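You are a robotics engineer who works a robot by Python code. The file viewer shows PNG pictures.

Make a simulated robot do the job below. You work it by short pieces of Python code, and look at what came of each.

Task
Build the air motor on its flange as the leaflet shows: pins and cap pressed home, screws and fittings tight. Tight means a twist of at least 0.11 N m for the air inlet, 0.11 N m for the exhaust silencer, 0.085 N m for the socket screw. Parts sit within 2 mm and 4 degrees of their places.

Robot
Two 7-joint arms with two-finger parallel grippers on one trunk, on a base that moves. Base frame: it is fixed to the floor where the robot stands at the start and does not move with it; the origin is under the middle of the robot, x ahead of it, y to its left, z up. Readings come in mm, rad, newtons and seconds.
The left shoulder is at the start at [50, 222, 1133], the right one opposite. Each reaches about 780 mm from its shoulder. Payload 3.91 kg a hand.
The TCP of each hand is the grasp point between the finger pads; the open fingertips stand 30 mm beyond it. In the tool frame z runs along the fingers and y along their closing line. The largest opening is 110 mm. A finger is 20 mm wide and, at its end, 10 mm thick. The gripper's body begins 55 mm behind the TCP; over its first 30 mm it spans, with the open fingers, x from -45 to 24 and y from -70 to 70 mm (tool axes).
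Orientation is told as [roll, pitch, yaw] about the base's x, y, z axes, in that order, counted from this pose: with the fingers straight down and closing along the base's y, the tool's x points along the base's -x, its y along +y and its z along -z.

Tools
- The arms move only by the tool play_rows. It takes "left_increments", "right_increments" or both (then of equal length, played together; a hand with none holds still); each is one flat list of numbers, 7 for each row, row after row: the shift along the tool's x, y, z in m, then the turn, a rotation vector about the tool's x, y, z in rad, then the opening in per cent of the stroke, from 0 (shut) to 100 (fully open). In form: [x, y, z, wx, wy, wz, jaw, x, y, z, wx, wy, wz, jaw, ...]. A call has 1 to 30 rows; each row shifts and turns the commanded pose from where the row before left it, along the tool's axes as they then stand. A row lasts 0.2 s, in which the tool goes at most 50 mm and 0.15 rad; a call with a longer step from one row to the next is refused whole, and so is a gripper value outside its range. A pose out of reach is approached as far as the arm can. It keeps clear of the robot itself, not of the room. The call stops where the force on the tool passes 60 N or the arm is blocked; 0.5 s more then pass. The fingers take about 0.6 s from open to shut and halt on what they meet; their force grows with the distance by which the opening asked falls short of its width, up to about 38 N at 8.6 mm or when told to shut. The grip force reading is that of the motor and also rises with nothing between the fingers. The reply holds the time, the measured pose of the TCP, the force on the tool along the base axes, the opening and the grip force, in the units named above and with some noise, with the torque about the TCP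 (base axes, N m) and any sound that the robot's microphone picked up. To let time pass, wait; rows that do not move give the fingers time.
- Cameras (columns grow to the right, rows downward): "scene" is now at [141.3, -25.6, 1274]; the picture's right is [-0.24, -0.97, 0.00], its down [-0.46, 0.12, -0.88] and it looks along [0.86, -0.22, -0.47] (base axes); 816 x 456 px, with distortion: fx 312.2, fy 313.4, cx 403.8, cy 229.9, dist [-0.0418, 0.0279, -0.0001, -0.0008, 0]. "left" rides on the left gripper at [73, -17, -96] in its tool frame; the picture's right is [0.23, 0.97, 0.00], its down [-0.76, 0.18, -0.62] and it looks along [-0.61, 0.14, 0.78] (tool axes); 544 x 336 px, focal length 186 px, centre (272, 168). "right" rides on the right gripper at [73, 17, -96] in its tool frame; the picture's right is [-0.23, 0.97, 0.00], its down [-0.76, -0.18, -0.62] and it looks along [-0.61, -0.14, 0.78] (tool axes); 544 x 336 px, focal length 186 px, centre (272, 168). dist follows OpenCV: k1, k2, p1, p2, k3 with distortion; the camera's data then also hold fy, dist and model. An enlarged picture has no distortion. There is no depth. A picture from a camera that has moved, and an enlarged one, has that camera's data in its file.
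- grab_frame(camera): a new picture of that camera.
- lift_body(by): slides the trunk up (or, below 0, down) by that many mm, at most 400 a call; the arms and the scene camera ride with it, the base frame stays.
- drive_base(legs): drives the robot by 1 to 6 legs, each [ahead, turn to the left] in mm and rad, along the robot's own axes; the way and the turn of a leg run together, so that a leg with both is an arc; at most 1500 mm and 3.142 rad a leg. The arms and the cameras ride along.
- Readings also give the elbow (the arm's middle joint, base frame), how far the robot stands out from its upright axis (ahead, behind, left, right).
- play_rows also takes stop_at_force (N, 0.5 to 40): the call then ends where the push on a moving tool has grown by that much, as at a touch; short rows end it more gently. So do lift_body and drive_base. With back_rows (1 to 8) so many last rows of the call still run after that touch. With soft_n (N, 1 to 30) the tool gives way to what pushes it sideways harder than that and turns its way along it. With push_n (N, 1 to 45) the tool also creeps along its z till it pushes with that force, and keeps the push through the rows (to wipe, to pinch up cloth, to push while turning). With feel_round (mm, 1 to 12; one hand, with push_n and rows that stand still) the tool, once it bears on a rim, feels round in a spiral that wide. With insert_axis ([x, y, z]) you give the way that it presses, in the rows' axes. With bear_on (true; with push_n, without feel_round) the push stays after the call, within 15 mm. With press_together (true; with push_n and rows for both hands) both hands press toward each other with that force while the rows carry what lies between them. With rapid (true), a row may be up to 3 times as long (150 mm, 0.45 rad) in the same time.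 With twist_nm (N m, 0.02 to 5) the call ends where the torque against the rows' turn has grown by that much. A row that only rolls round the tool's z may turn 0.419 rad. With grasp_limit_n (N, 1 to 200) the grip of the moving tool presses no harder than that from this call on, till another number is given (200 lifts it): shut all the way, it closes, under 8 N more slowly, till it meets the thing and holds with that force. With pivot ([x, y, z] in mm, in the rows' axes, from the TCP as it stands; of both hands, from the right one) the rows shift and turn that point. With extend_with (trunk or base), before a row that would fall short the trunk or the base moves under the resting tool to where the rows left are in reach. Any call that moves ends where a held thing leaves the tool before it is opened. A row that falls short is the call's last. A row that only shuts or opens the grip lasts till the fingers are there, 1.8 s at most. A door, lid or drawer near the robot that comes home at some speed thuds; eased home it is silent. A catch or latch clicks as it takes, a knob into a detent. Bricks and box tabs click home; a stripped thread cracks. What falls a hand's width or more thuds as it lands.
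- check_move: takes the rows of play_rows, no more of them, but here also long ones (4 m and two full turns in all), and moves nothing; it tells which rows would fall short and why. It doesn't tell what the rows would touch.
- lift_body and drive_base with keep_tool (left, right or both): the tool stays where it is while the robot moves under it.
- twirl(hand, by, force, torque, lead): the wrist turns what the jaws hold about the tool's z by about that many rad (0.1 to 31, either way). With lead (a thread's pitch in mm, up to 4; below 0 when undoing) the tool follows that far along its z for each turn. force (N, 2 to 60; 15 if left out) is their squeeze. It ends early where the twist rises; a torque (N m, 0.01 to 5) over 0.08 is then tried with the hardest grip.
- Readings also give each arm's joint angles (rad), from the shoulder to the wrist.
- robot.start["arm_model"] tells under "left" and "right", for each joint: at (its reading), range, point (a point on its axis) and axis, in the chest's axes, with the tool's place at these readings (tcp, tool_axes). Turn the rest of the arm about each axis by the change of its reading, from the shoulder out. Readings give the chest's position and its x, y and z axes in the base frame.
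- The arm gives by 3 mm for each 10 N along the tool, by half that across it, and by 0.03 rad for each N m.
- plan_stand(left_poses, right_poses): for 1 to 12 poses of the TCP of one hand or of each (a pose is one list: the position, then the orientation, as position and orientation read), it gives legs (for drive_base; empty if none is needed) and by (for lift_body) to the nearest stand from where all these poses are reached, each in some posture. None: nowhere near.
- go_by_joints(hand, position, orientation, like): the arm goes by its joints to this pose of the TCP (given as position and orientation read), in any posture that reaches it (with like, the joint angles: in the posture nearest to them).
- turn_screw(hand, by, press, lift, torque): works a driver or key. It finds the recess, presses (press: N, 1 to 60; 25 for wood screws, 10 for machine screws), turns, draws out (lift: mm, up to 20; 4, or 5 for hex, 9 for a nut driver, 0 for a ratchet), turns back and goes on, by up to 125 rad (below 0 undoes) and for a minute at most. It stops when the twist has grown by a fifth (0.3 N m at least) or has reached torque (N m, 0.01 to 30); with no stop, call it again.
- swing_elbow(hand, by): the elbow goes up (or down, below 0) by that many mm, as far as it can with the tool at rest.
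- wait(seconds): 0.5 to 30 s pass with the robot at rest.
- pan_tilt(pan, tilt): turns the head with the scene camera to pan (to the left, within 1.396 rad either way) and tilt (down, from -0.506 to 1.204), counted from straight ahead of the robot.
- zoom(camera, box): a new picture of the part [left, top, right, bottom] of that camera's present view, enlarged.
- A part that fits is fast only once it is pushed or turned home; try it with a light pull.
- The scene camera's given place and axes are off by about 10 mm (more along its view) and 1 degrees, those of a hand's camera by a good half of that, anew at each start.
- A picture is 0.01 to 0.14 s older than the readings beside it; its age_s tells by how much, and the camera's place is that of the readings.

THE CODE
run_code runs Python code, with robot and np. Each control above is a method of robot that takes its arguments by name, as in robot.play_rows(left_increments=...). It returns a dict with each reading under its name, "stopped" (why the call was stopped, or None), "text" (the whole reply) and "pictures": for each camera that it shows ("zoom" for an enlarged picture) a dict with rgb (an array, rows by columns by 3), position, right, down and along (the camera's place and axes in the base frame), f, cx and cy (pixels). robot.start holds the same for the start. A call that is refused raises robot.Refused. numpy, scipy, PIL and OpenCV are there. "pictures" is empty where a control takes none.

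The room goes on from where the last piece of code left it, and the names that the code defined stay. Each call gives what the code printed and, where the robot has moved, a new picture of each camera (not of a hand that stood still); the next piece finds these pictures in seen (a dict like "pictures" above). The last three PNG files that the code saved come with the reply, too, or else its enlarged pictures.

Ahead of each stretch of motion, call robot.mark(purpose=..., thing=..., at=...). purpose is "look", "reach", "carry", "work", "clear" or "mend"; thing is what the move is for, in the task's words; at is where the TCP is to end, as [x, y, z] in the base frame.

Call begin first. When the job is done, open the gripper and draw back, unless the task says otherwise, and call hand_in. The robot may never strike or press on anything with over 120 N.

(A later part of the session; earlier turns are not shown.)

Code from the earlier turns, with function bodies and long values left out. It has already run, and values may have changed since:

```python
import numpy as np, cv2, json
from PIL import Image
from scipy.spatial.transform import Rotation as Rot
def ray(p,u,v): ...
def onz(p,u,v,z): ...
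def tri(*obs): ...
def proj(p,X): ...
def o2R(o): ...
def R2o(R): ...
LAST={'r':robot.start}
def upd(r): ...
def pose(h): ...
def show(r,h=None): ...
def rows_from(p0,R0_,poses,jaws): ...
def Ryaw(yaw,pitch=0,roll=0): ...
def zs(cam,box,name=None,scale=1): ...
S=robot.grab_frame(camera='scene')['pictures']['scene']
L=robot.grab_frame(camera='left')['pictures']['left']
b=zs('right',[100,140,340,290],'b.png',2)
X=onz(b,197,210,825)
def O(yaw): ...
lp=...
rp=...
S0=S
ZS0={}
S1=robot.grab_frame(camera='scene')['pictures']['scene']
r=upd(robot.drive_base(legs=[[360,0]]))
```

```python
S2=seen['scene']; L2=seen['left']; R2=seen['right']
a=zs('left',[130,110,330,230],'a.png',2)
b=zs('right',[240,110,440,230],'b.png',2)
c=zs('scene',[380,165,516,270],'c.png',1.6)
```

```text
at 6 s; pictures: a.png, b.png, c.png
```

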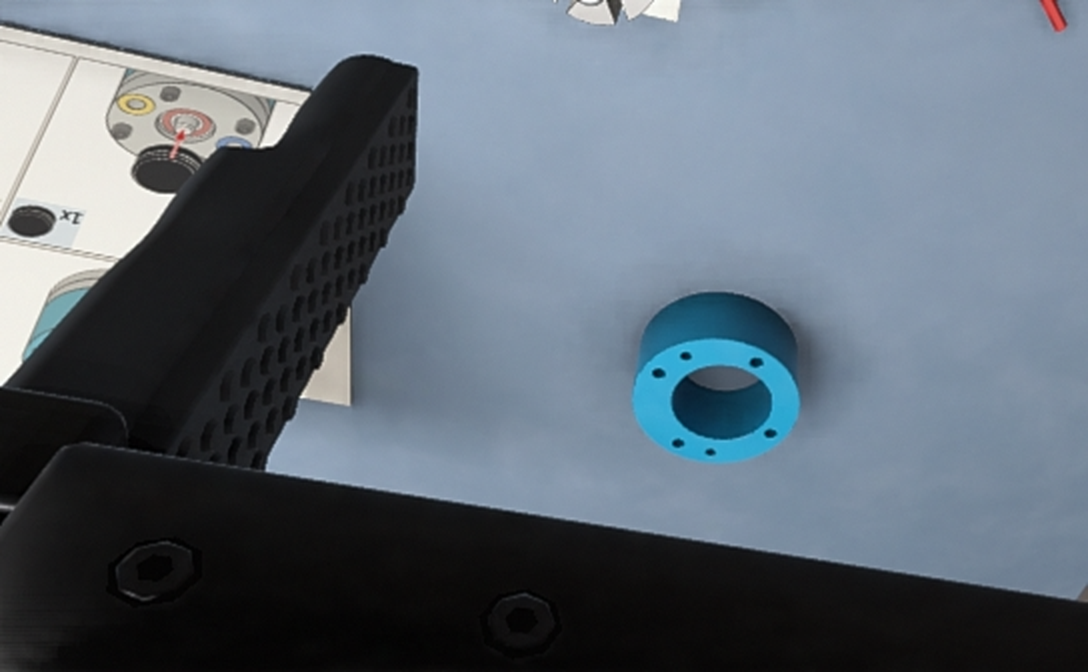

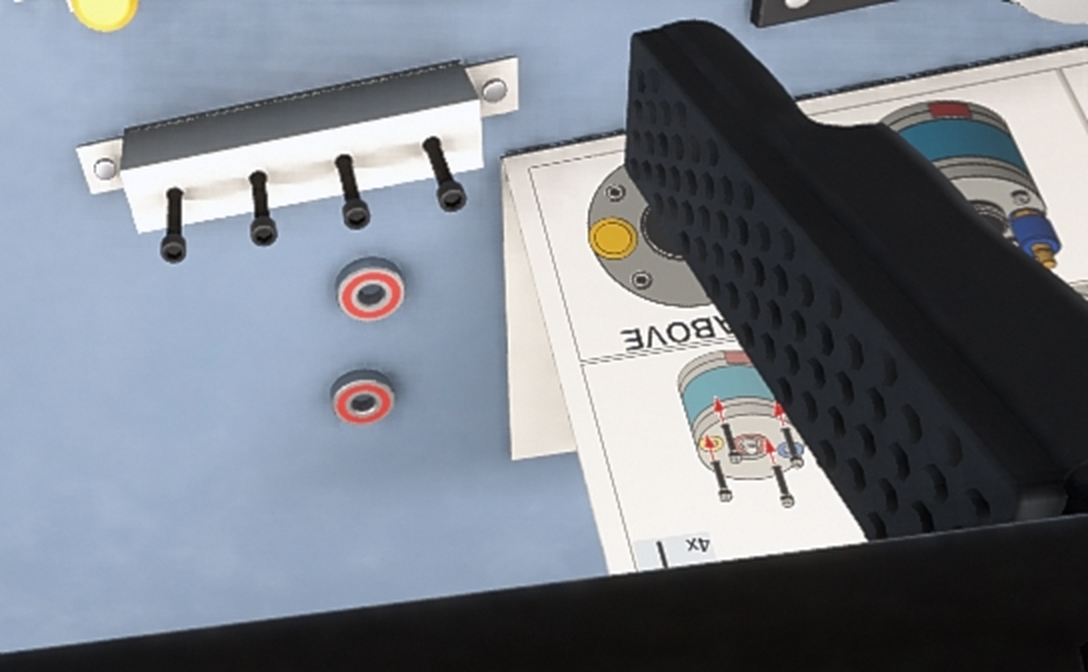

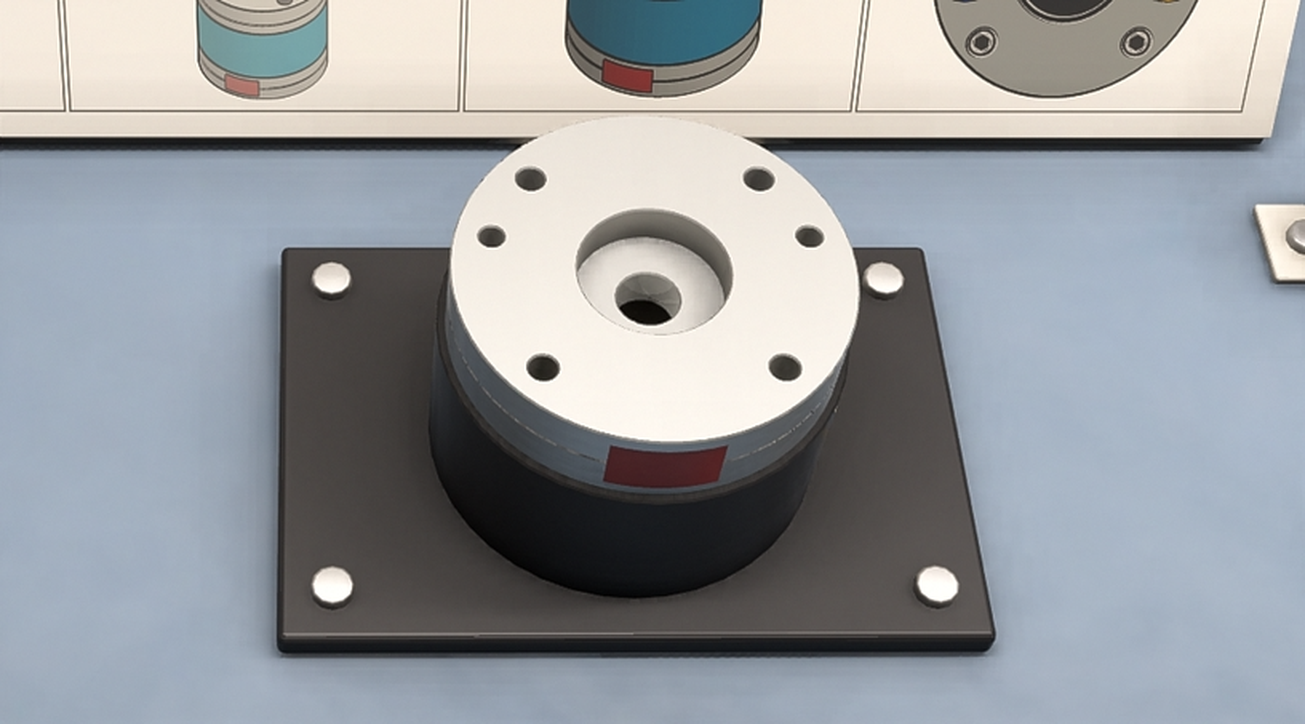

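```python
def camR(p): return np.array([p['right'],p['down'],p['along']],float).T
for h in ('left','right'):
    p0,R=o=np.array(robot.start[h+'_position']),o2R(robot.start[h+'_orientation'])
    c=robot.start['pictures'][h]
    print(h,'start',R.T@(c['position']-p0)); print(R.T@camR(c))
    p0,R=pose(h)
    for i in range(3):
        g=robot.grab_frame(camera=h); c=g['pictures'][h]
        print(h,c['position'],R.T@(c['position']-p0),c['along'],c['age_s'])
    print(R.T@camR(c))
print(g.keys(), g['text'])
for i in range(3):
    c=robot.grab_frame(camera='scene')['pictures']['scene']; print(c['position'],c['along'],c['right'])
```

```text
left start [ 69.967 -18.196 -94.058]
[[ 0.226 -0.763 -0.605]
 [ 0.974  0.177  0.14 ]
 [ 0.001 -0.621  0.784]]
left [ 590.1  314.9 1215.3] [ 70.887 -17.053 -92.817] [ 0.607  0.144 -0.782] 0.084
left [ 590.1  314.9 1215.3] [ 70.887 -17.053 -92.817] [ 0.607  0.144 -0.782] 0.084
left [ 590.1  314.9 1215.3] [ 70.887 -17.053 -92.817] [ 0.607  0.144 -0.782] 0.084
[[ 0.225 -0.762 -0.607]
 [ 0.974  0.176  0.14 ]
 [ 0.    -0.623  0.782]]
right start [ 72.552  16.082 -96.573]
[[-0.226 -0.763 -0.606]
 [ 0.974 -0.176 -0.142]
 [ 0.001 -0.622  0.783]]
right [ 582.1 -326.5 1189.6] [ 71.221  16.129 -94.971] [ 0.608 -0.141 -0.781] 0.079
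right [ 582.1 -326.5 1189.6] [ 71.221  16.129 -94.971] [ 0.608 -0.141 -0.781] 0.079
right [ 582.1 -326.5 1189.6] [ 71.221  16.129 -94.971] [ 0.608 -0.141 -0.781] 0.079
[[-0.225 -0.762 -0.608]
 [ 0.974 -0.176 -0.14 ]
 [ 0.    -0.624  0.782]]
dict_keys(['stopped', 'text', 'taken', 'pictures']) taken
[ 456.2    0.4 1227.2] [ 0.541  0.001 -0.841] [ 0.002 -1.     0.   ]
[ 456.2    0.4 1227.2] [ 0.541  0.001 -0.841] [ 0.002 -1.     0.   ]
[ 456.2    0.4 1227.2] [ 0.541  0.001 -0.841] [ 0.002 -1.     0.   ]
at 6 s; pictures: none, as the robot has not moved
```

```python
src3=r'''
from scipy.ndimage import map_coordinates, gaussian_filter
from scipy.optimize import least_squares
def zat(cam,u,v,k=6,name=None,scale=1):
    W,H=(816,456) if cam=='scene' else (544,336)
    w,h=W/k/2,H/k/2
    u=min(max(u,w),W-w); v=min(max(v,h),H-h)
    z=zs(cam,[u-w,v-h,u+w,v+h],name,scale); z['cam']=cam
    return z
def grid(pic,name,scale=2,step=50,marks=None,crop=None):
    im=pic['rgb'] if isinstance(pic,dict) else pic
    x0,y0=0,0
    if crop is not None:
        x0,y0,x1,y1=[int(c) for c in crop]; x0=max(x0,0); y0=max(y0,0); im=im[y0:y1,x0:x1]
    im=cv2.resize(np.ascontiguousarray(im),None,fx=scale,fy=scale,interpolation=cv2.INTER_CUBIC)
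    H,W=im.shape[:2]
    def T(u,v): return ((u-x0+0.5)*scale-0.5,(v-y0+0.5)*scale-0.5)
    if step:
        for u in range(int(np.ceil(x0/step))*step,int(x0+W/scale),step):
            x=int(T(u,0)[0]); cv2.line(im,(x,0),(x,8),(255,0,255),1); cv2.putText(im,str(u),(x+2,20),0,0.4,(255,0,255),1)
        for v in range(int(np.ceil(y0/step))*step,int(y0+H/scale),step):
            y=int(T(0,v)[1]); cv2.line(im,(0,y),(8,y),(255,0,255),1); cv2.putText(im,str(v),(10,y+4),0,0.4,(255,0,255),1)
    for m in (marks or []):
        pts,col=m if isinstance(m,tuple) else (m,(0,255,0))
        for u,v in np.atleast_2d(pts):
            x,y=T(u,v)
            if abs(x)<1e4 and abs(y)<1e4: cv2.circle(im,(int(x*16),int(y*16)),18,col,-1,cv2.LINE_AA,4)
    if name: Image.fromarray(im).save(name)
    return im
def circ(C,r,n=60,a0=0,a1=2*np.pi,R=None):
    a=np.linspace(a0,a1,n,endpoint=False); P=np.stack([r*np.cos(a),r*np.sin(a),0*a],1)
    if R is not None: P=P@R.T
    return np.array(C,float)+P
def montage(ims,name,cols=2):
    H=max(i.shape[0] for i in ims); W=max(i.shape[1] for i in ims); rows=(len(ims)+cols-1)//cols
    M=np.zeros((H*rows,W*cols,3),np.uint8)
    for k,i in enumerate(ims): M[(k//cols)*H:(k//cols)*H+i.shape[0],(k%cols)*W:(k%cols)*W+i.shape[1]]=i
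    Image.fromarray(M).save(name)
def fitc(pic,C,r,w=1.0,pol=0,arcs=((0,360),),n=90,it=3,fixr=False,chan=None,sig=0.8):
    """fit a level circle to edges. pol +1: brighter outside; -1: darker outside"""
    im=pic['rgb'].astype(float); g=gaussian_filter(im.mean(2) if chan is None else im@np.array(chan,float),sig)
    C=np.array(C,float).copy()
    ang=np.concatenate([np.radians(np.linspace(a,b,max(4,int(n*(b-a)/360)),endpoint=False)) for a,b in arcs])
    D=np.stack([np.cos(ang),np.sin(ang),0*ang],1)
    for k in range(it):
        ww=w*(0.6**k); s=np.linspace(-ww,ww,41)
        Pp=C+D[:,None,:]*(r+s)[None,:,None]
        uv=proj(pic,Pp.reshape(-1,3)).reshape(len(ang),len(s),2)
        prof=map_coordinates(g,[uv[...,1],uv[...,0]],order=3,mode='nearest')
        gr=np.gradient(prof,axis=1); gr=np.abs(gr) if pol==0 else gr*pol
        i=np.argmax(gr[:,1:-1],1)+1; j=np.arange(len(ang))
        a_,b_,c_=gr[j,i-1],gr[j,i],gr[j,i+1]; den=a_-2*b_+c_; off=np.clip(np.where(np.abs(den)>1e-9,0.5*(a_-c_)/np.where(np.abs(den)>1e-9,den,1),0),-1,1)
        rr=r+s[i]+off*(s[1]-s[0]); E=C+D*rr[:,None]
        ins=(uv[:,20,0]>1)&(uv[:,20,0]<g.shape[1]-2)&(uv[:,20,1]>1)&(uv[:,20,1]<g.shape[0]-2)
        ok=ins&(b_>0.2*np.median(b_[ins]))
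        f=lambda x: np.hypot(E[ok,0]-x[0],E[ok,1]-x[1])-(r if fixr else x[2])
        so=least_squares(f,[C[0],C[1],r],loss='cauchy',f_scale=0.08)
        C[:2]=so.x[:2]; r=r if fixr else so.x[2]
    return dict(C=C,r=float(r),uv=proj(pic,C),res=float(np.median(np.abs(so.fun))),E=proj(pic,E[ok]))
'''
open('h3.py','w').write(src3); exec(src3)
V={}
V['s0_fl']=ZS0['fl']; 
V['s2_fl']=zat('scene',447,222)
V['r2_fl']=zat('right',437,76,k=4.5)
V['l2_fl']=zat('left',60,60,k=4.5)
montage([grid(V[k],None,1) for k in ('s0_fl','s2_fl','r2_fl','l2_fl')],'a.png')
V['r2_f1']=zat('right',200,165); V['r2_f2']=zat('right',368,135); V['l2_f1']=zat('left',195,140); V['l2_f2']=zat('left',345,170)
def gam(p,g=0.5): return (255*(p['rgb']/255.)**g).astype(np.uint8)
montage([grid(gam(V[k]),None,1.5) for k in ('r2_f1','r2_f2','l2_f1','l2_f2')],'b.png')
for k in V: print(k,V[k]['f'],V[k]['cx'],V[k]['cy'],V[k]['rgb'].shape)
```

```text
s0_fl 1854.0 681.8 -0.6 (453, 816, 3)
s2_fl 1854.0 149.4 273.3 (453, 816, 3)
r2_fl 835.7 -471.0 582.3 (336, 544, 3)
l2_fl 835.0 1223.9 654.0 (336, 544, 3)
r2_f1 1113.5 704.0 186.0 (336, 544, 3)
r2_f2 1113.5 -304.0 366.0 (336, 544, 3)
l2_f1 1113.5 734.0 336.0 (336, 544, 3)
l2_f2 1113.5 -166.0 156.0 (336, 544, 3)
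at 6 s; pictures: a.png, b.png
```

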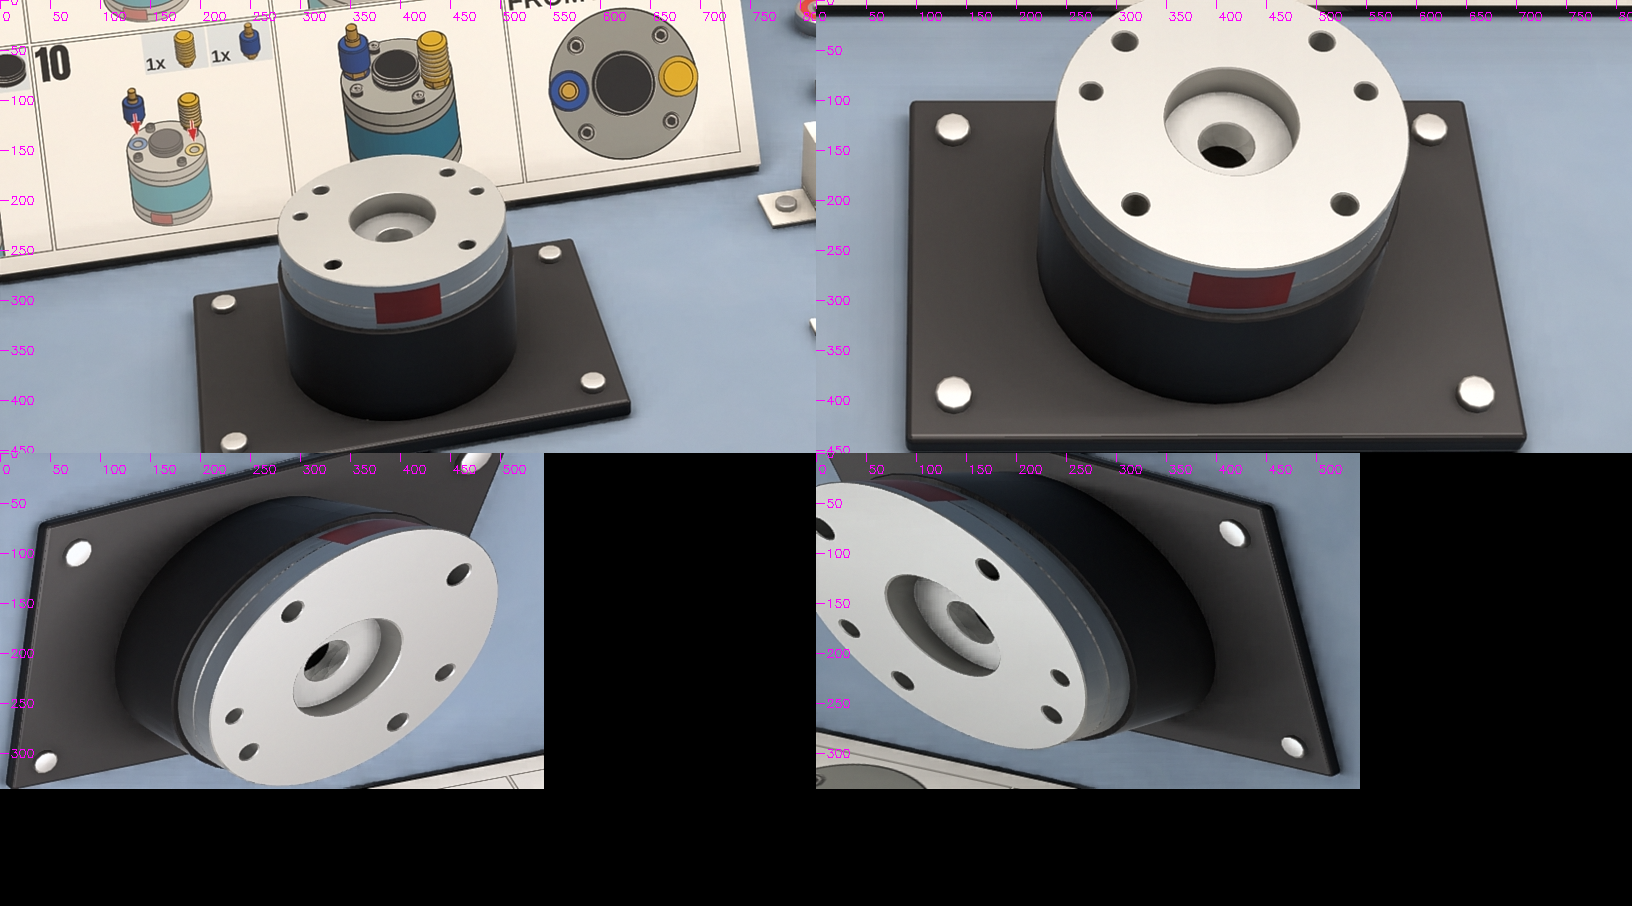

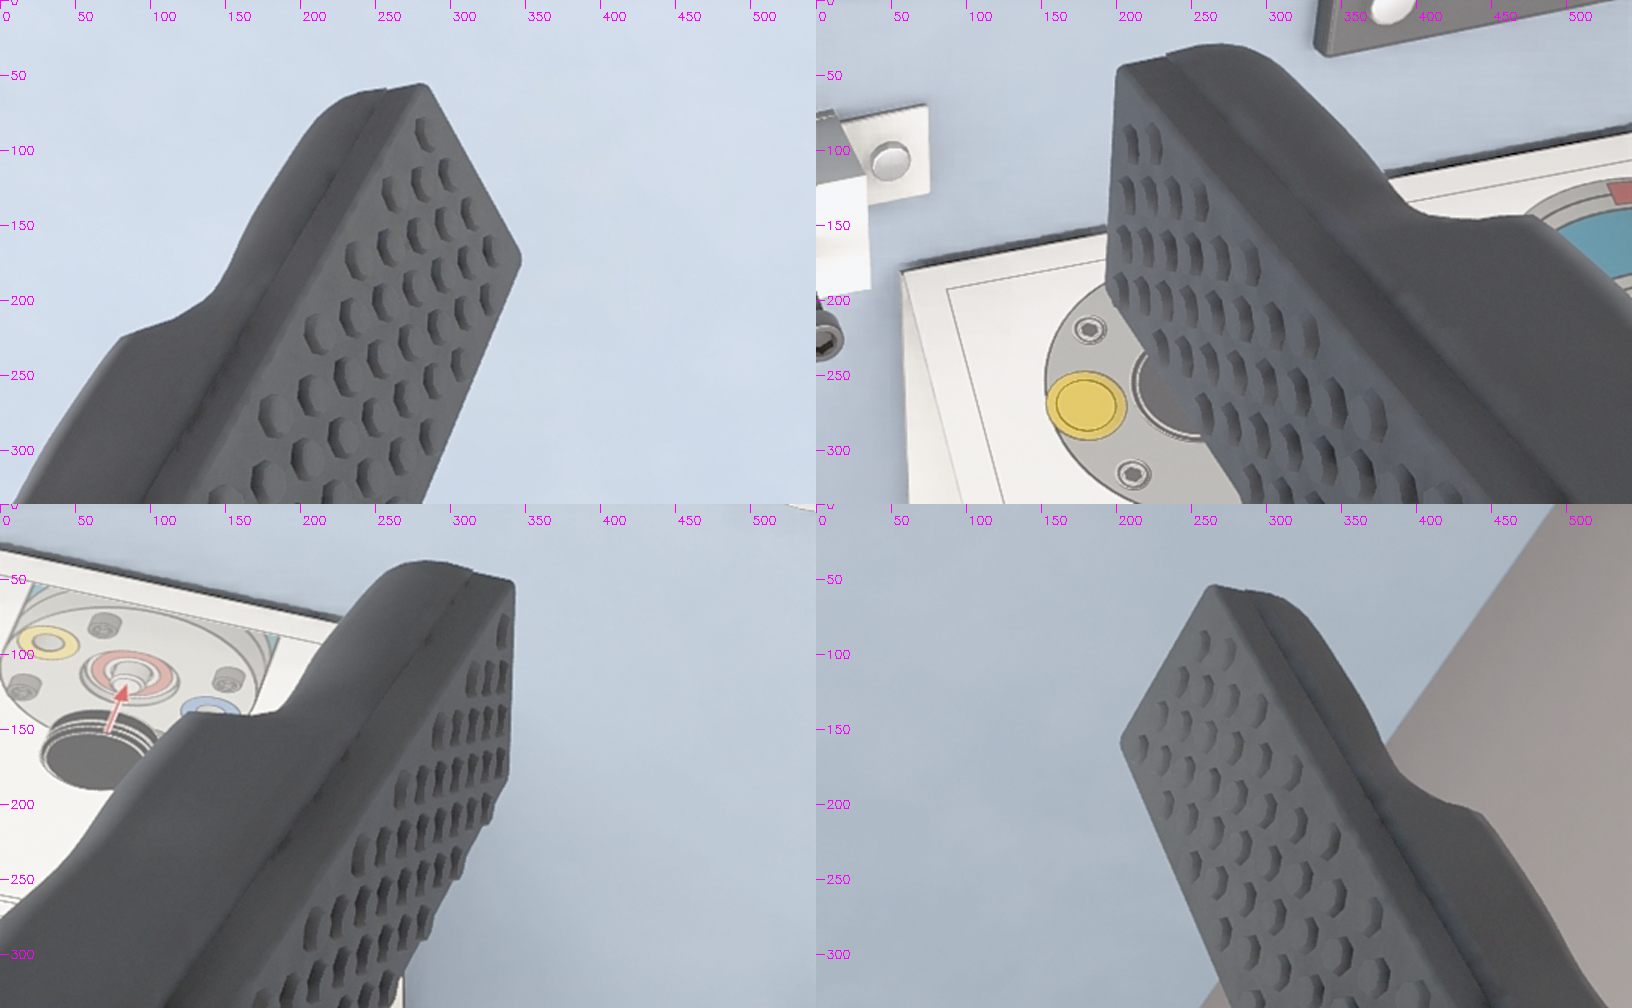

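```python
def zat(cam,u,v,k=6,name=None,scale=1):
    W,H=(816,456) if cam=='scene' else (544,336)
    w,h=W/k/2,H/k/2
    u=min(max(u,w),W-w); v=min(max(v,h),H-h)
    z=dict(zs(cam,[u-w,v-h,u+w,v+h],name,scale)); z['cam']=cam; z['cx']-=0.5; z['cy']-=0.5
    z['read']={k:v for k,v in LAST['r'].items() if k not in('pictures','text','arm_model')}
    return z
for k in V: V[k]=dict(V[k]); V[k]['cx']-=0.5; V[k]['cy']-=0.5; V[k]['cam']={'s':'scene','r':'right','l':'left'}[k[0]]
for n in ('right','vanes','ring','rotor','key','cap'):
    z=dict(ZS0[n]); z['cx']-=.5; z['cy']-=.5; z['cam']='scene'; V['s0_'+n]=z
V['s2_fl2']=zat('scene',447,210)
V['s2_scr']=zat('scene',595,170); V['s2_pin']=zat('scene',610,235); V['s2_van']=zat('scene',635,290,k=4.5)
V['s2_ring']=zat('scene',208,137); V['s2_rot']=zat('scene',222,228); V['s2_cap']=zat('scene',327,277); V['s2_key']=zat('scene',80,265)
V['r2_scr']=zat('right',296,155,k=5); V['r2_pin']=zat('right',290,95,k=5); V['r2_van']=zat('right',275,40,k=3.6)
V['l2_ring']=zat('left',262,178); V['l2_rot']=zat('left',244,94); V['l2_cap']=zat('left',153,29); V['l2_key']=zat('left',340,95)
montage([grid(V[k],None,1) for k in ('s2_scr','s2_pin','s2_van','s2_ring','s2_rot','s2_key')],'a.png')
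montage([grid(V[k],None,1.5) for k in ('r2_scr','r2_pin','r2_van','l2_ring','l2_rot','l2_key')],'b.png')
montage([grid(V[k],None,1) for k in ('s0_right','s0_vanes','s0_ring','s0_rotor','s0_cap','s2_cap')],'c.png')
```

```text
at 6 s; pictures: a.png, b.png, c.png
```

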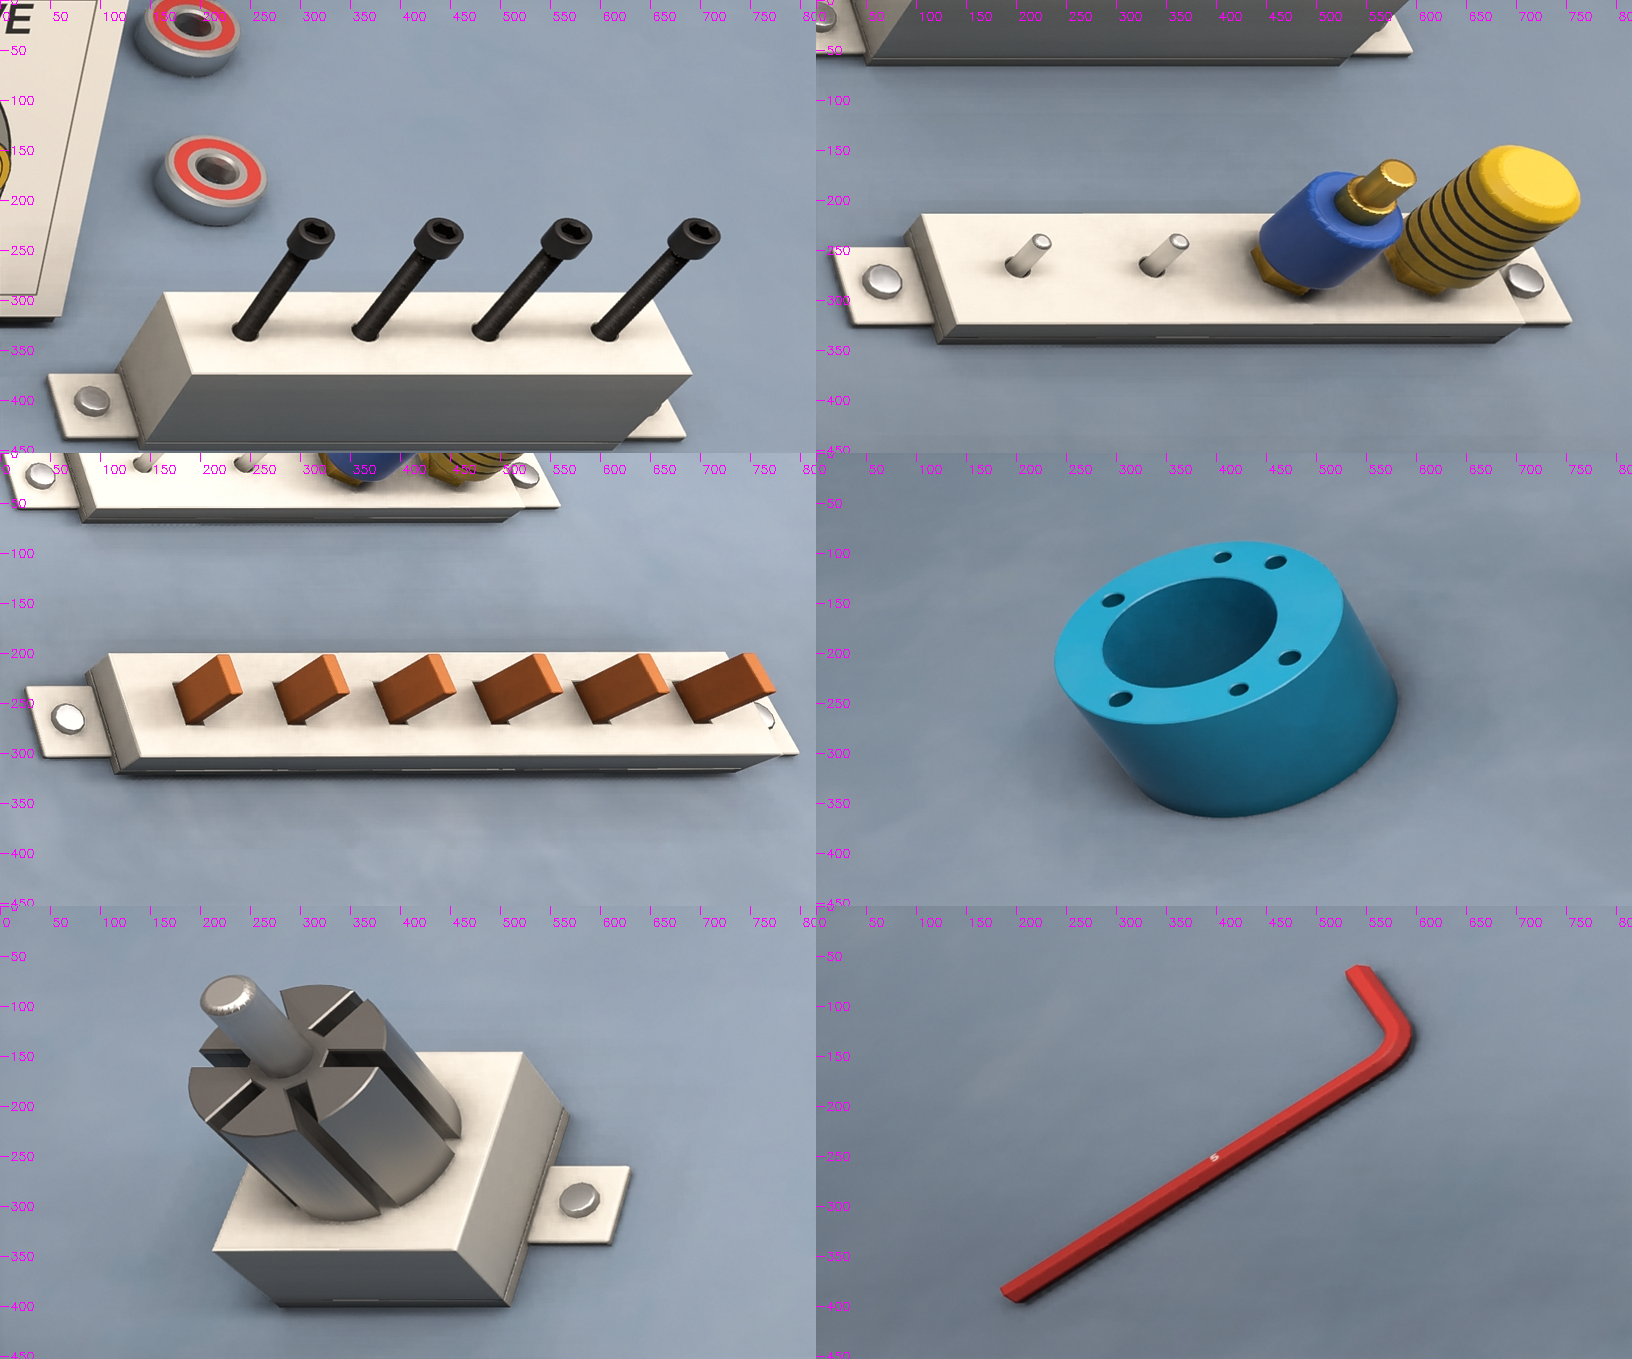

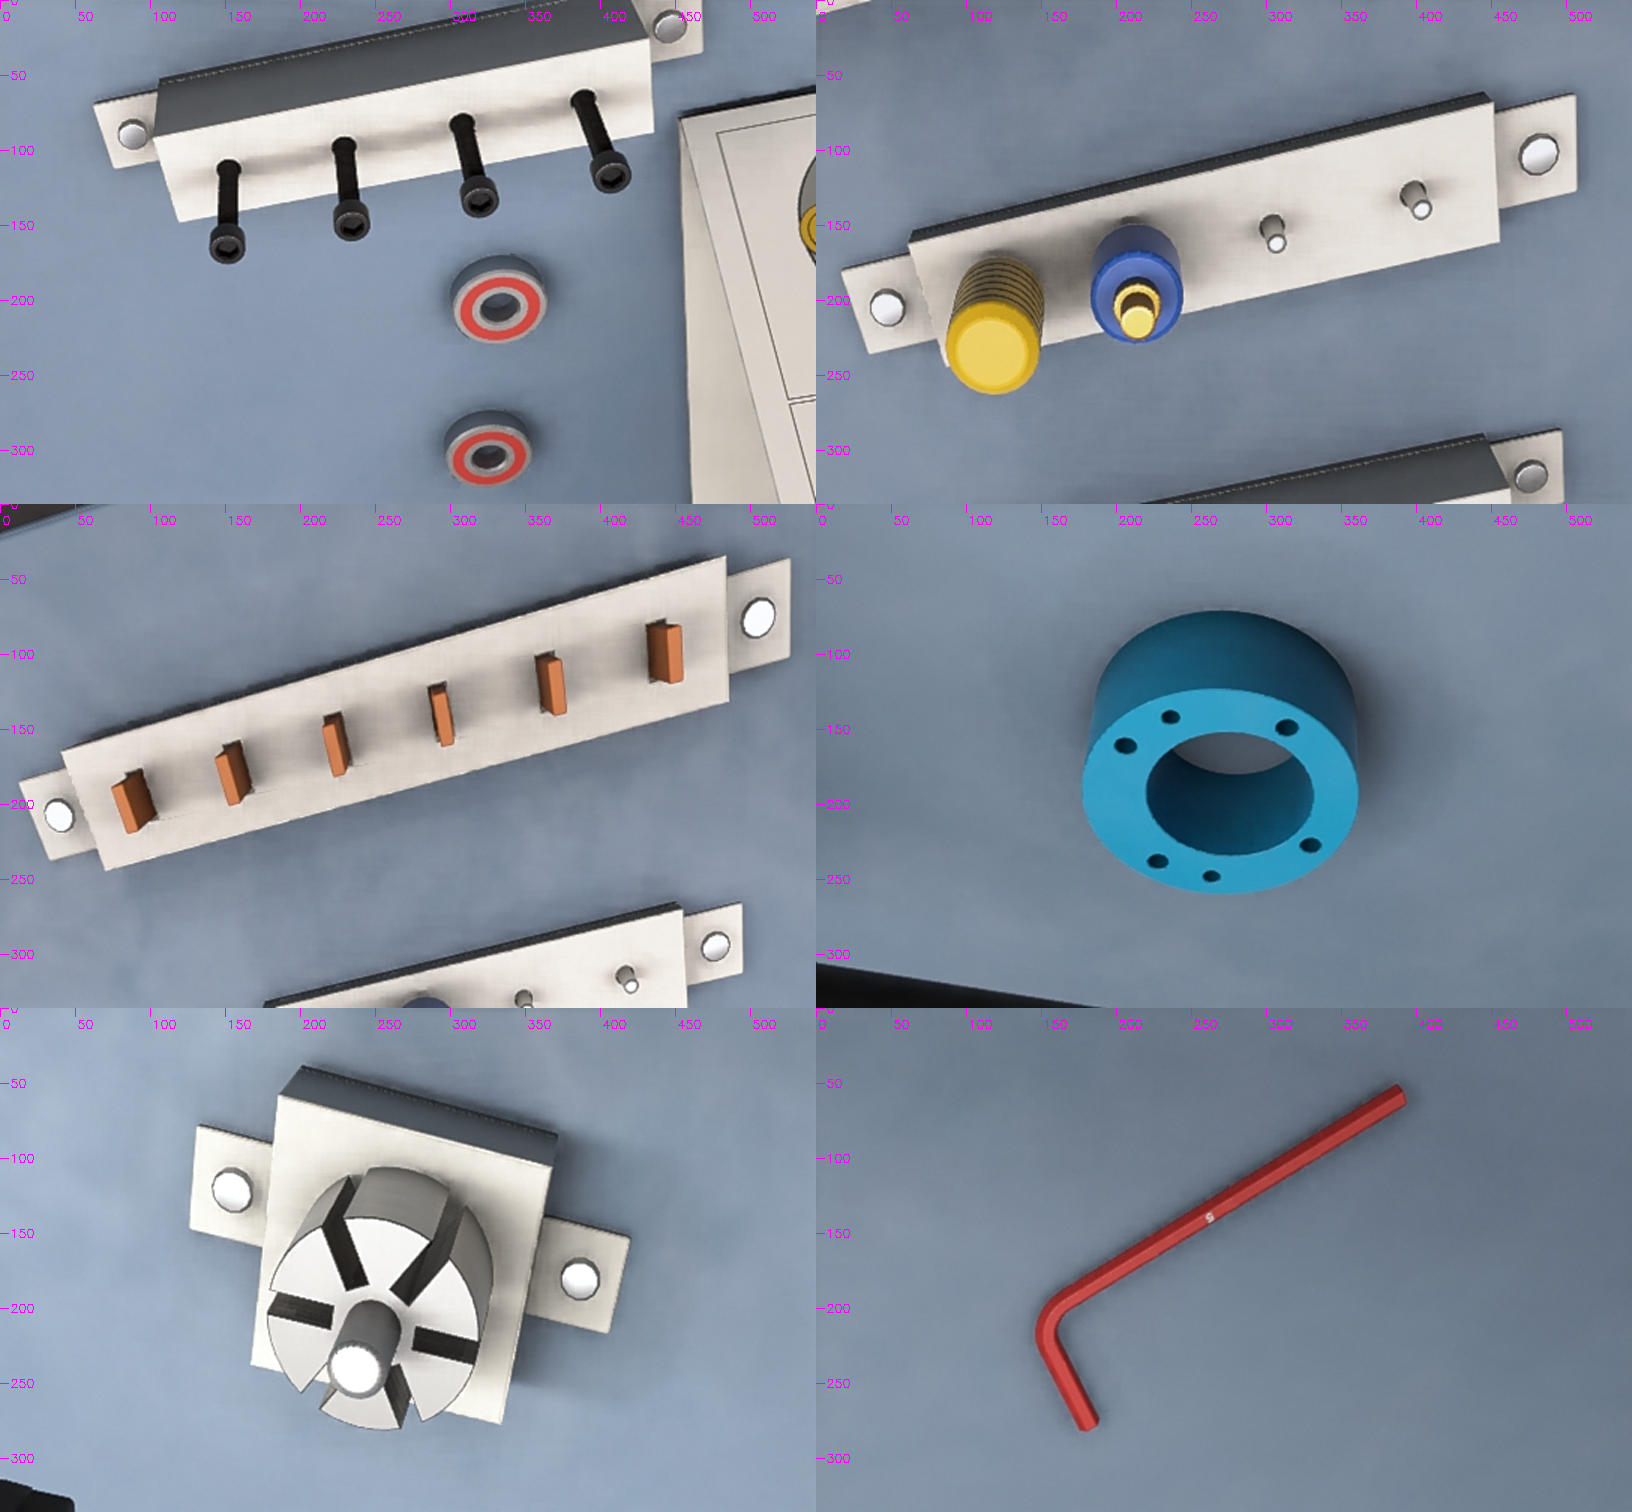

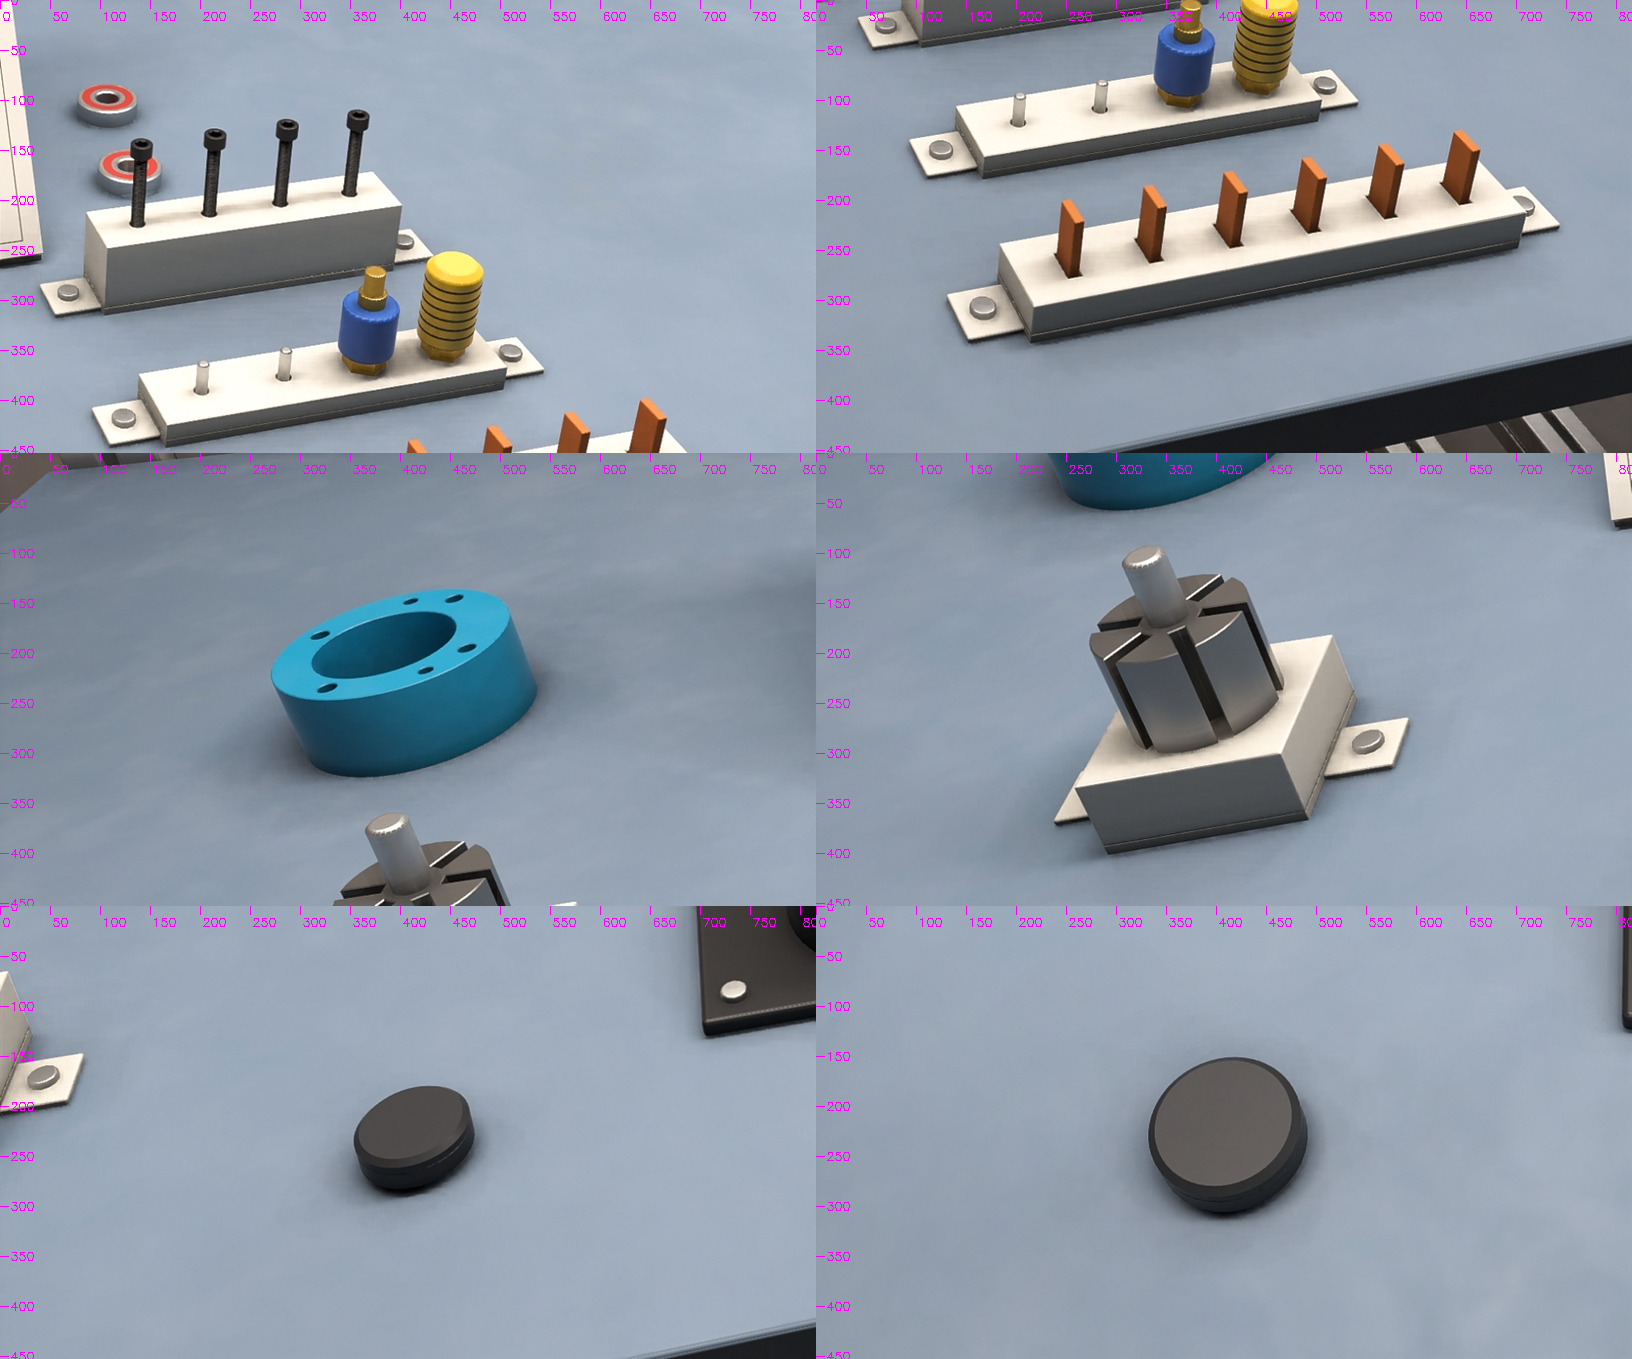

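```python
OBS=[]
def add(v,s=1.0,sig=1.2,**kw):
    for n,(u,w) in kw.items(): OBS.append([v,n,u/s,w/s,sig])
add('s0_fl',FL=(333,264),FR=(467,244.5),BL=(321,190),BR=(447,172.5),PL=(300,216.5),PR=(477,191),RFL=(234,440),RFR=(593,380),RBL=(224,301),RBR=(550,252))
add('s2_fl',FL=(320,204),FR=(529,204),BL=(309,41),BR=(506,41),PL=(275,91),PR=(550,91),RBL=(137,127),RBR=(614,127),RFL=(137,393),RFR=(660,393))
add('r2_fl',FL=(459,121),FR=(292,158),PL=(445,219),BL=(398,268),PR=(234,263),BR=(249,299),RFR=(79,99),RBR=(46,309))
add('l2_fl',FL=(171,116),PL=(244,224),BL=(235,261),PR=(34,175),BR=(87,227),RFL=(416,80),RBL=(476,293))
add('s2_scr',SL=(92,399),S1=(313,230),S2=(441,230),S3=(570,230),S4=(698,230),B1=(217,170),B2=(190,24),sFL=(192,374),sFR=(692,374),sBL=(164,292))
add('s2_pin',PLr=(67,281),PRr=(709,281),P1=(226,241),P2=(364,241),IN=(582,174),SI=(709,180),pFL=(141,324),pBL=(105,213),pFR=(709,324))
add('s2_van',VL=(68,264),vFL=(140,304),vBL=(109,200),vFR=(783,304),vBR=(726,200))
add('s2_ring',a=(297,147),b=(406,104),c=(459,109),d=(474,204),e=(423,236),f=(304,246))
add('s2_rot',oR=(580,292),oFL=(213,344),oFR=(457,344),oBR=(523,146),SH=(228,91))
add('s2_key',K5=(398,251))
add('r2_scr',1.5,SL=(670,26),S1=(611,176),S2=(479,201),S3=(351,224),S4=(227,248),B1=(500,307),B2=(488,457),sFL=(648,38),sBL=(654,132),sFR=(153,137),sBR=(179,222))
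add('r2_pin',1.5,PLr=(724,155),PRr=(71,307),P1=(606,209),P2=(460,243),IN=(322,322),SI=(176,352),pFL=(677,103),pBL=(683,241),pFR=(92,243))
add('r2_van',1.5,VL=(759,114),vFL=(726,52),vBL=(728,197),vFR=(62,247),vBR=(106,366))
add('l2_ring',1.5,e=(354,213),f=(471,223),d=(309,241),c=(341,357),b=(395,372),a=(494,341))
add('l2_rot',1.5,oR=(232,182),oFR=(278,87),oFL=(551,158),oBR=(251,356),SH=(355,360))
add('l2_key',1.5,K5=(393,209))
add('s0_right',SL=(68,291),S1=(141,144),S2=(215,134),S3=(287,125),S4=(358,115),B2=(108,98),PLr=(124,416),PRr=(511,351),P1=(203,364),P2=(286,351),IN=(375,271),SI=(454,264),sFL=(106,249),sFR=(402,205),sBL=(86,212),sBR=(374,172),pFL=(164,425),pBL=(139,375),pFR=(506,368))
add('s0_vanes',VL=(167,306),vFL=(216,308),vBL=(184,244),vFR=(710,211))
add('s0_ring',a=(320,182),b=(411,148),c=(454,145),d=(467,195),e=(426,217),f=(328,235))
add('s0_rotor',oR=(552,287),oFL=(258,335),oFR=(464,302),oBR=(516,182),SH=(328,106))
# nominal mounts
MN={'left':(np.array([73,-17,-96.]),np.array([[0.226,0.974,0],[-0.763,0.177,-0.622],[-0.606,0.141,0.783]]).T),
    'right':(np.array([73,17,-96.]),np.array([[-0.226,0.974,0],[-0.763,-0.177,-0.622],[-0.606,-0.141,0.783]]).T)}
def orth(M): U,_,Vt=np.linalg.svd(M); return U@Vt
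for h in MN: MN[h]=(MN[h][0],orth(MN[h][1]))
FO=[('r2_f1',(10,-1),(283,54.5)),('r2_f1',(-10,-1),(348.5,173)),('r2_f2',(10,1),(201,44)),('r2_f2',(-10,1),(192.6,192)),
    ('l2_f1',(10,-1),(344,52)),('l2_f1',(-10,-1),(339,181)),('l2_f2',(10,1),(264.7,52.7)),('l2_f2',(-10,1),(202,158.7))]
CAL={c:np.zeros(6) for c in ('scene','left','right')}
def cor(p,e=None):
    e=CAL[p['cam']] if e is None else e
    Rc=orth(camR(p)); q=dict(p); q['position']=np.array(p['position'])+Rc@e[:3]
    Rn=Rc@Rot.from_rotvec(e[3:]).as_matrix(); q['right'],q['down'],q['along']=Rn.T
    return q
def toolcam(p,e=None):
    t,Rm=MN[p['cam']]; q=dict(p); q['position']=t; q['right'],q['down'],q['along']=Rm.T
    return cor(q,e)
for v,(x,s),uv in FO: print(v,uv,proj(toolcam(V[v]),[x,s*55,30]))
names=sorted({o[1] for o in OBS}); 
X0={n:tri(*[(V[o[0]],o[2],o[3]) for o in OBS if o[1]==n])[0] for n in names}
cams=['scene','left','right']
def resid(x):
    E={c:x[6*i:6*i+6] for i,c in enumerate(cams)}; g=x[18:21]; X=x[21:].reshape(-1,3)
    pc={v:cor(V[v],E[V[v]['cam']]) for v in {o[0] for o in OBS}}
    r=[(proj(pc[v],X[names.index(n)])-[u,w])/s for v,n,u,w,s in OBS]
    r+=[(proj(toolcam(V[v],E[V[v]['cam']]),[xx/10*(10+g[0]),s*(55+g[1]),30+g[2]])-uv)/1.5 for v,(xx,s),uv in FO]
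    r+=[E['scene']/[7,7,10,.017,.017,.017],E['left']/[4,4,6,.01,.01,.01],E['right']/[4,4,6,.01,.01,.01],g/[1,1,0.7]]
    return np.concatenate(r)
x0=np.concatenate([np.zeros(21)]+[X0[n] for n in names])
so=least_squares(resid,x0,loss='soft_l1',x_scale='jac')
for i,c in enumerate(cams): CAL[c]=so.x[6*i:6*i+6]; print(c,CAL[c][:3],np.degrees(CAL[c][3:]))
print(so.x[18:21]); PT={n:so.x[21:].reshape(-1,3)[i] for i,n in enumerate(names)}
for n in names: print(n,PT[n].round(1))
rr=so.fun[:2*len(OBS)].reshape(-1,2); print('rms',np.sqrt((rr**2).mean())); print(so.fun[2*len(OBS):2*len(OBS)+16])
for v in sorted({o[0] for o in OBS}): print(v,np.mean([rr[i] for i,o in enumerate(OBS) if o[0]==v],0))
```

```text
r2_f1 (283, 54.5) [280.203  52.324]
r2_f1 (348.5, 173) [344.101 169.246]
r2_f2 (201, 44) [129.806  51.781]
r2_f2 (192.6, 192) [128.227 196.548]
l2_f1 (344, 52) [299.194  21.781]
l2_f1 (339, 181) [300.773 166.548]
l2_f2 (264.7, 52.7) [256.797  22.324]
l2_f2 (202, 158.7) [192.899 139.246]
scene [ 2.192 -5.057  1.067] [-0.43   0.614  0.161]
left [-4.728 -0.591 -8.345] [ 0.522  0.565 -0.593]
right [-1.59  -1.981  6.483] [-0.497 -0.81  -0.361]
[-0.299  1.286 -0.081]
B1 [ 883.  -310.   807.2]
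B2 [ 954.2 -322.   805.2]
BL [758.1 -46.5 868. ]
BR [758.1 -95.9 868. ]
FL [708.6 -46.4 868.1]
FR [708.6 -95.9 867.9]
IN [ 703.1 -349.5  855.7]
K5 [661.6 476.7 803.2]
P1 [ 703.2 -277.5  823.2]
P2 [ 703.3 -313.8  823. ]
PL [742.4 -37.3 867.9]
PLr [ 703.1 -244.4  802.9]
PR [ 742.4 -105.   867.9]
PRr [ 702.8 -419.   802.8]
RBL [775.8  -3.6 808.7]
RBR [ 776.  -138.7  808.3]
RFL [690.6  -3.4 808.6]
RFR [ 690.4 -138.6  808.4]
S1 [ 794.2 -280.5  873.9]
S2 [ 794.5 -314.8  873.7]
S3 [ 794.3 -348.9  873.8]
S4 [ 794.4 -382.9  873.9]
SH [713.4 279.7 893. ]
SI [ 704.9 -386.2  850. ]
SL [ 793.6 -249.4  802.7]
VL [ 613.2 -229.2  803.2]
a [947.1 399.6 838. ]
b [968.4 371.8 838. ]
c [965.6 353.6 838.3]
d [920.5 335.1 837.7]
e [906.1 346.1 837.7]
f [901.4 380.8 837.8]
oBR [743.9 249.9 827.9]
oFL [683.6 309.8 828.2]
oFR [683.9 249.9 827.5]
oR [713.7 237.5 802.4]
pBL [ 720.5 -256.7  809.1]
pFL [ 686.4 -256.5  809.3]
pFR [ 686.2 -406.8  809. ]
sBL [ 808.4 -261.7  833.6]
sBR [ 808.9 -402.4  833. ]
sFL [ 778.9 -261.8  832.9]
sFR [ 778.8 -402.   833.1]
vBL [ 630.  -241.6  815.6]
vBR [ 629.6 -441.9  815.5]
vFL [ 596.1 -241.2  815.2]
vFR [ 595.8 -441.3  816. ]
rms 0.43145790552028235
[ 0.183 -0.099 -0.261 -1.02  -0.296  0.099  0.378  0.669 -0.222 -0.448  0.149  1.013 -0.676  0.035  0.773 -0.227]
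l2_fl [0.002 0.004]
l2_key [ 0.325 -0.364]
l2_ring [-0.131  0.019]
l2_rot [0.052 0.017]
r2_fl [-0.04  -0.109]
r2_pin [ 0.08  -0.016]
r2_scr [0.015 0.273]
r2_van [-0.139 -0.226]
s0_fl [-0.075 -0.024]
s0_right [0.097 0.127]
s0_ring [-0.081  0.184]
s0_rotor [0.36  0.057]
s0_vanes [0.004 0.028]
s2_fl [ 0.044 -0.048]
s2_key [ 0.136 -0.306]
s2_pin [-0.069 -0.008]
s2_ring [-0.008 -0.099]
s2_rot [-0.235 -0.015]
s2_scr [0.083 0.161]
s2_van [-0.09  -0.334]
at 6 s; pictures: none, as the robot has not moved
```

```python
def C(v): return cor(V[v])
FC=np.mean([PT[k] for k in ('FL','FR','BL','BR')],0); print(FC)
def mfit(views,C0,r,**kw):
    """fit one level circle in several views: centre by triangulation, radius"""
    C0=np.array(C0,float)
    for it in range(2):
        fs=[fitc(C(v),C0,r,**{k:(a[i] if k=='arcs' and isinstance(a,list) else a) for k,a in kw.items()}) for i,v in enumerate(views)]
        if len(views)>1:
            X,e=tri(*[(C(v),*f['uv']) for v,f in zip(views,fs)])
        else: X,e=fs[0]['C'],[0]
        rs=[f['r']*(C(v)['position'][2]-X[2])/(C(v)['position'][2]-f['C'][2]) for v,f in zip(views,fs)]
        C0=X; r=np.mean(rs)
    return X,np.round(rs,2),e,[round(f['res'],2) for f in fs]
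print('outer',mfit(['s2_fl2','r2_fl'],FC,44,w=2,pol=-1))
print('bore',mfit(['s2_fl2','r2_fl','l2_fl'],FC,16.5,w=2,pol=1))
for k in ('FL','FR','BL','BR','PL','PR'): print(k,mfit(['s2_fl2','r2_fl'],PT[k],3.2,w=1,pol=1))
print('B1 red',mfit(['s2_scr','r2_scr'],PT['B1'],12.5,w=2,pol=-1,chan=[1,-.5,-.5]))
print('B2 red',mfit(['s0_right','r2_scr'],PT['B2'],12.5,w=2,pol=-1,chan=[1,-.5,-.5]))
print('ring out',mfit(['s2_ring','l2_ring'],[933.6,367.3,838],44,w=2,pol=-1,chan=[-1,.5,.5]))
print('ring in',mfit(['s2_ring','l2_ring'],[932.6,369.3,838],27,w=3,pol=1,chan=[-1,.5,.5]))
S2c=dict(S2); S2c['cam']='scene'; S2c=cor(S2c)
print('edge',onz(S2c,400,352,799),'leaf',onz(S2c,303,185,799),onz(S2c,538,185,799))
S0c=dict(S0); S0c['cam']='scene'; S0c=cor(S0c)
for zz in (1050,1070,1090): print(onz(S0c,240,159,zz),onz(S0c,404,149,zz))
p=C('s2_fl2')
im1=grid(p,None,2,marks=[proj(p,circ(FC,44)),proj(p,circ(FC,16.5)),(proj(p,circ(FC-[0,0,9],16.5)),(255,0,0)),(proj(p,circ(FC-[0,0,9],7)),(255,0,0)),(proj(p,circ(FC-[0,0,18],44)),(255,0,0))],crop=[200,0,650,453])
p=C('s2_scr'); B=PT['B1']
im2=grid(p,None,5,marks=[proj(p,circ(B,15)),proj(p,circ(B,5)),(proj(p,circ(B-[0,0,9],15)),(255,0,0))],crop=[130,100,310,260])
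montage([im1,im2],'a.png')
```

```text
[733.363 -71.167 868.008]
outer (array([733.569, -71.104, 867.783]), array([42.74, 42.67]), [0.03, 0.03], [0.03, 0.04])
bore (array([733.485, -71.31 , 867.765]), array([16.66, 16.35, 16.57]), [0.26, 0.22, 0.21], [0.04, 0.08, 0.08])
FL (array([708.902, -46.356, 867.561]), array([3.42, 3.02]), [0.1, 0.1], [0.02, 0.07])
FR (array([708.712, -95.787, 867.985]), array([3.42, 3.36]), [0.01, 0.01], [0.01, 0.04])
BL (array([758.446, -46.377, 867.615]), array([3.42, 3.17]), [0.11, 0.11], [0.02, 0.05])
BR (array([758.398, -95.866, 867.714]), array([3.41, 3.19]), [0.06, 0.06], [0.02, 0.05])
PL (array([742.792, -37.245, 867.522]), array([3.03, 2.73]), [0.09, 0.09], [0.02, 0.06])
PR (array([ 742.67 , -105.016,  867.664]), array([3.02, 2.72]), [0.06, 0.06], [0.02, 0.06])
B1 red (array([ 883.845, -310.27 ,  807.109]), array([13.52, 13.48]), [0.02, 0.02], [0.01, 0.02])
B2 red (array([ 952.973, -321.726,  807.112]), array([13.6 , 13.52]), [0.18, 0.18], [0.05, 0.03])
ring out (array([933.525, 367.29 , 837.928]), array([43.05, 42.97]), [0.04, 0.04], [0.11, 0.04])
ring in (array([932.428, 370.124, 837.991]), array([26.08, 25.98]), [0.0, 0.0], [0.06, 0.06])
edge [544.077  -0.595 799.   ] leaf [828.479 173.622 799.   ] [ 828.967 -251.223  799.   ]
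[1037.703  184.456 1050.   ] [1027.259 -262.641 1050.   ]
[ 959.464  165.81  1070.   ] [ 949.934 -242.147 1070.   ]
[ 881.225  147.164 1090.   ] [ 872.61  -221.653 1090.   ]
at 6 s; pictures: a.png
```

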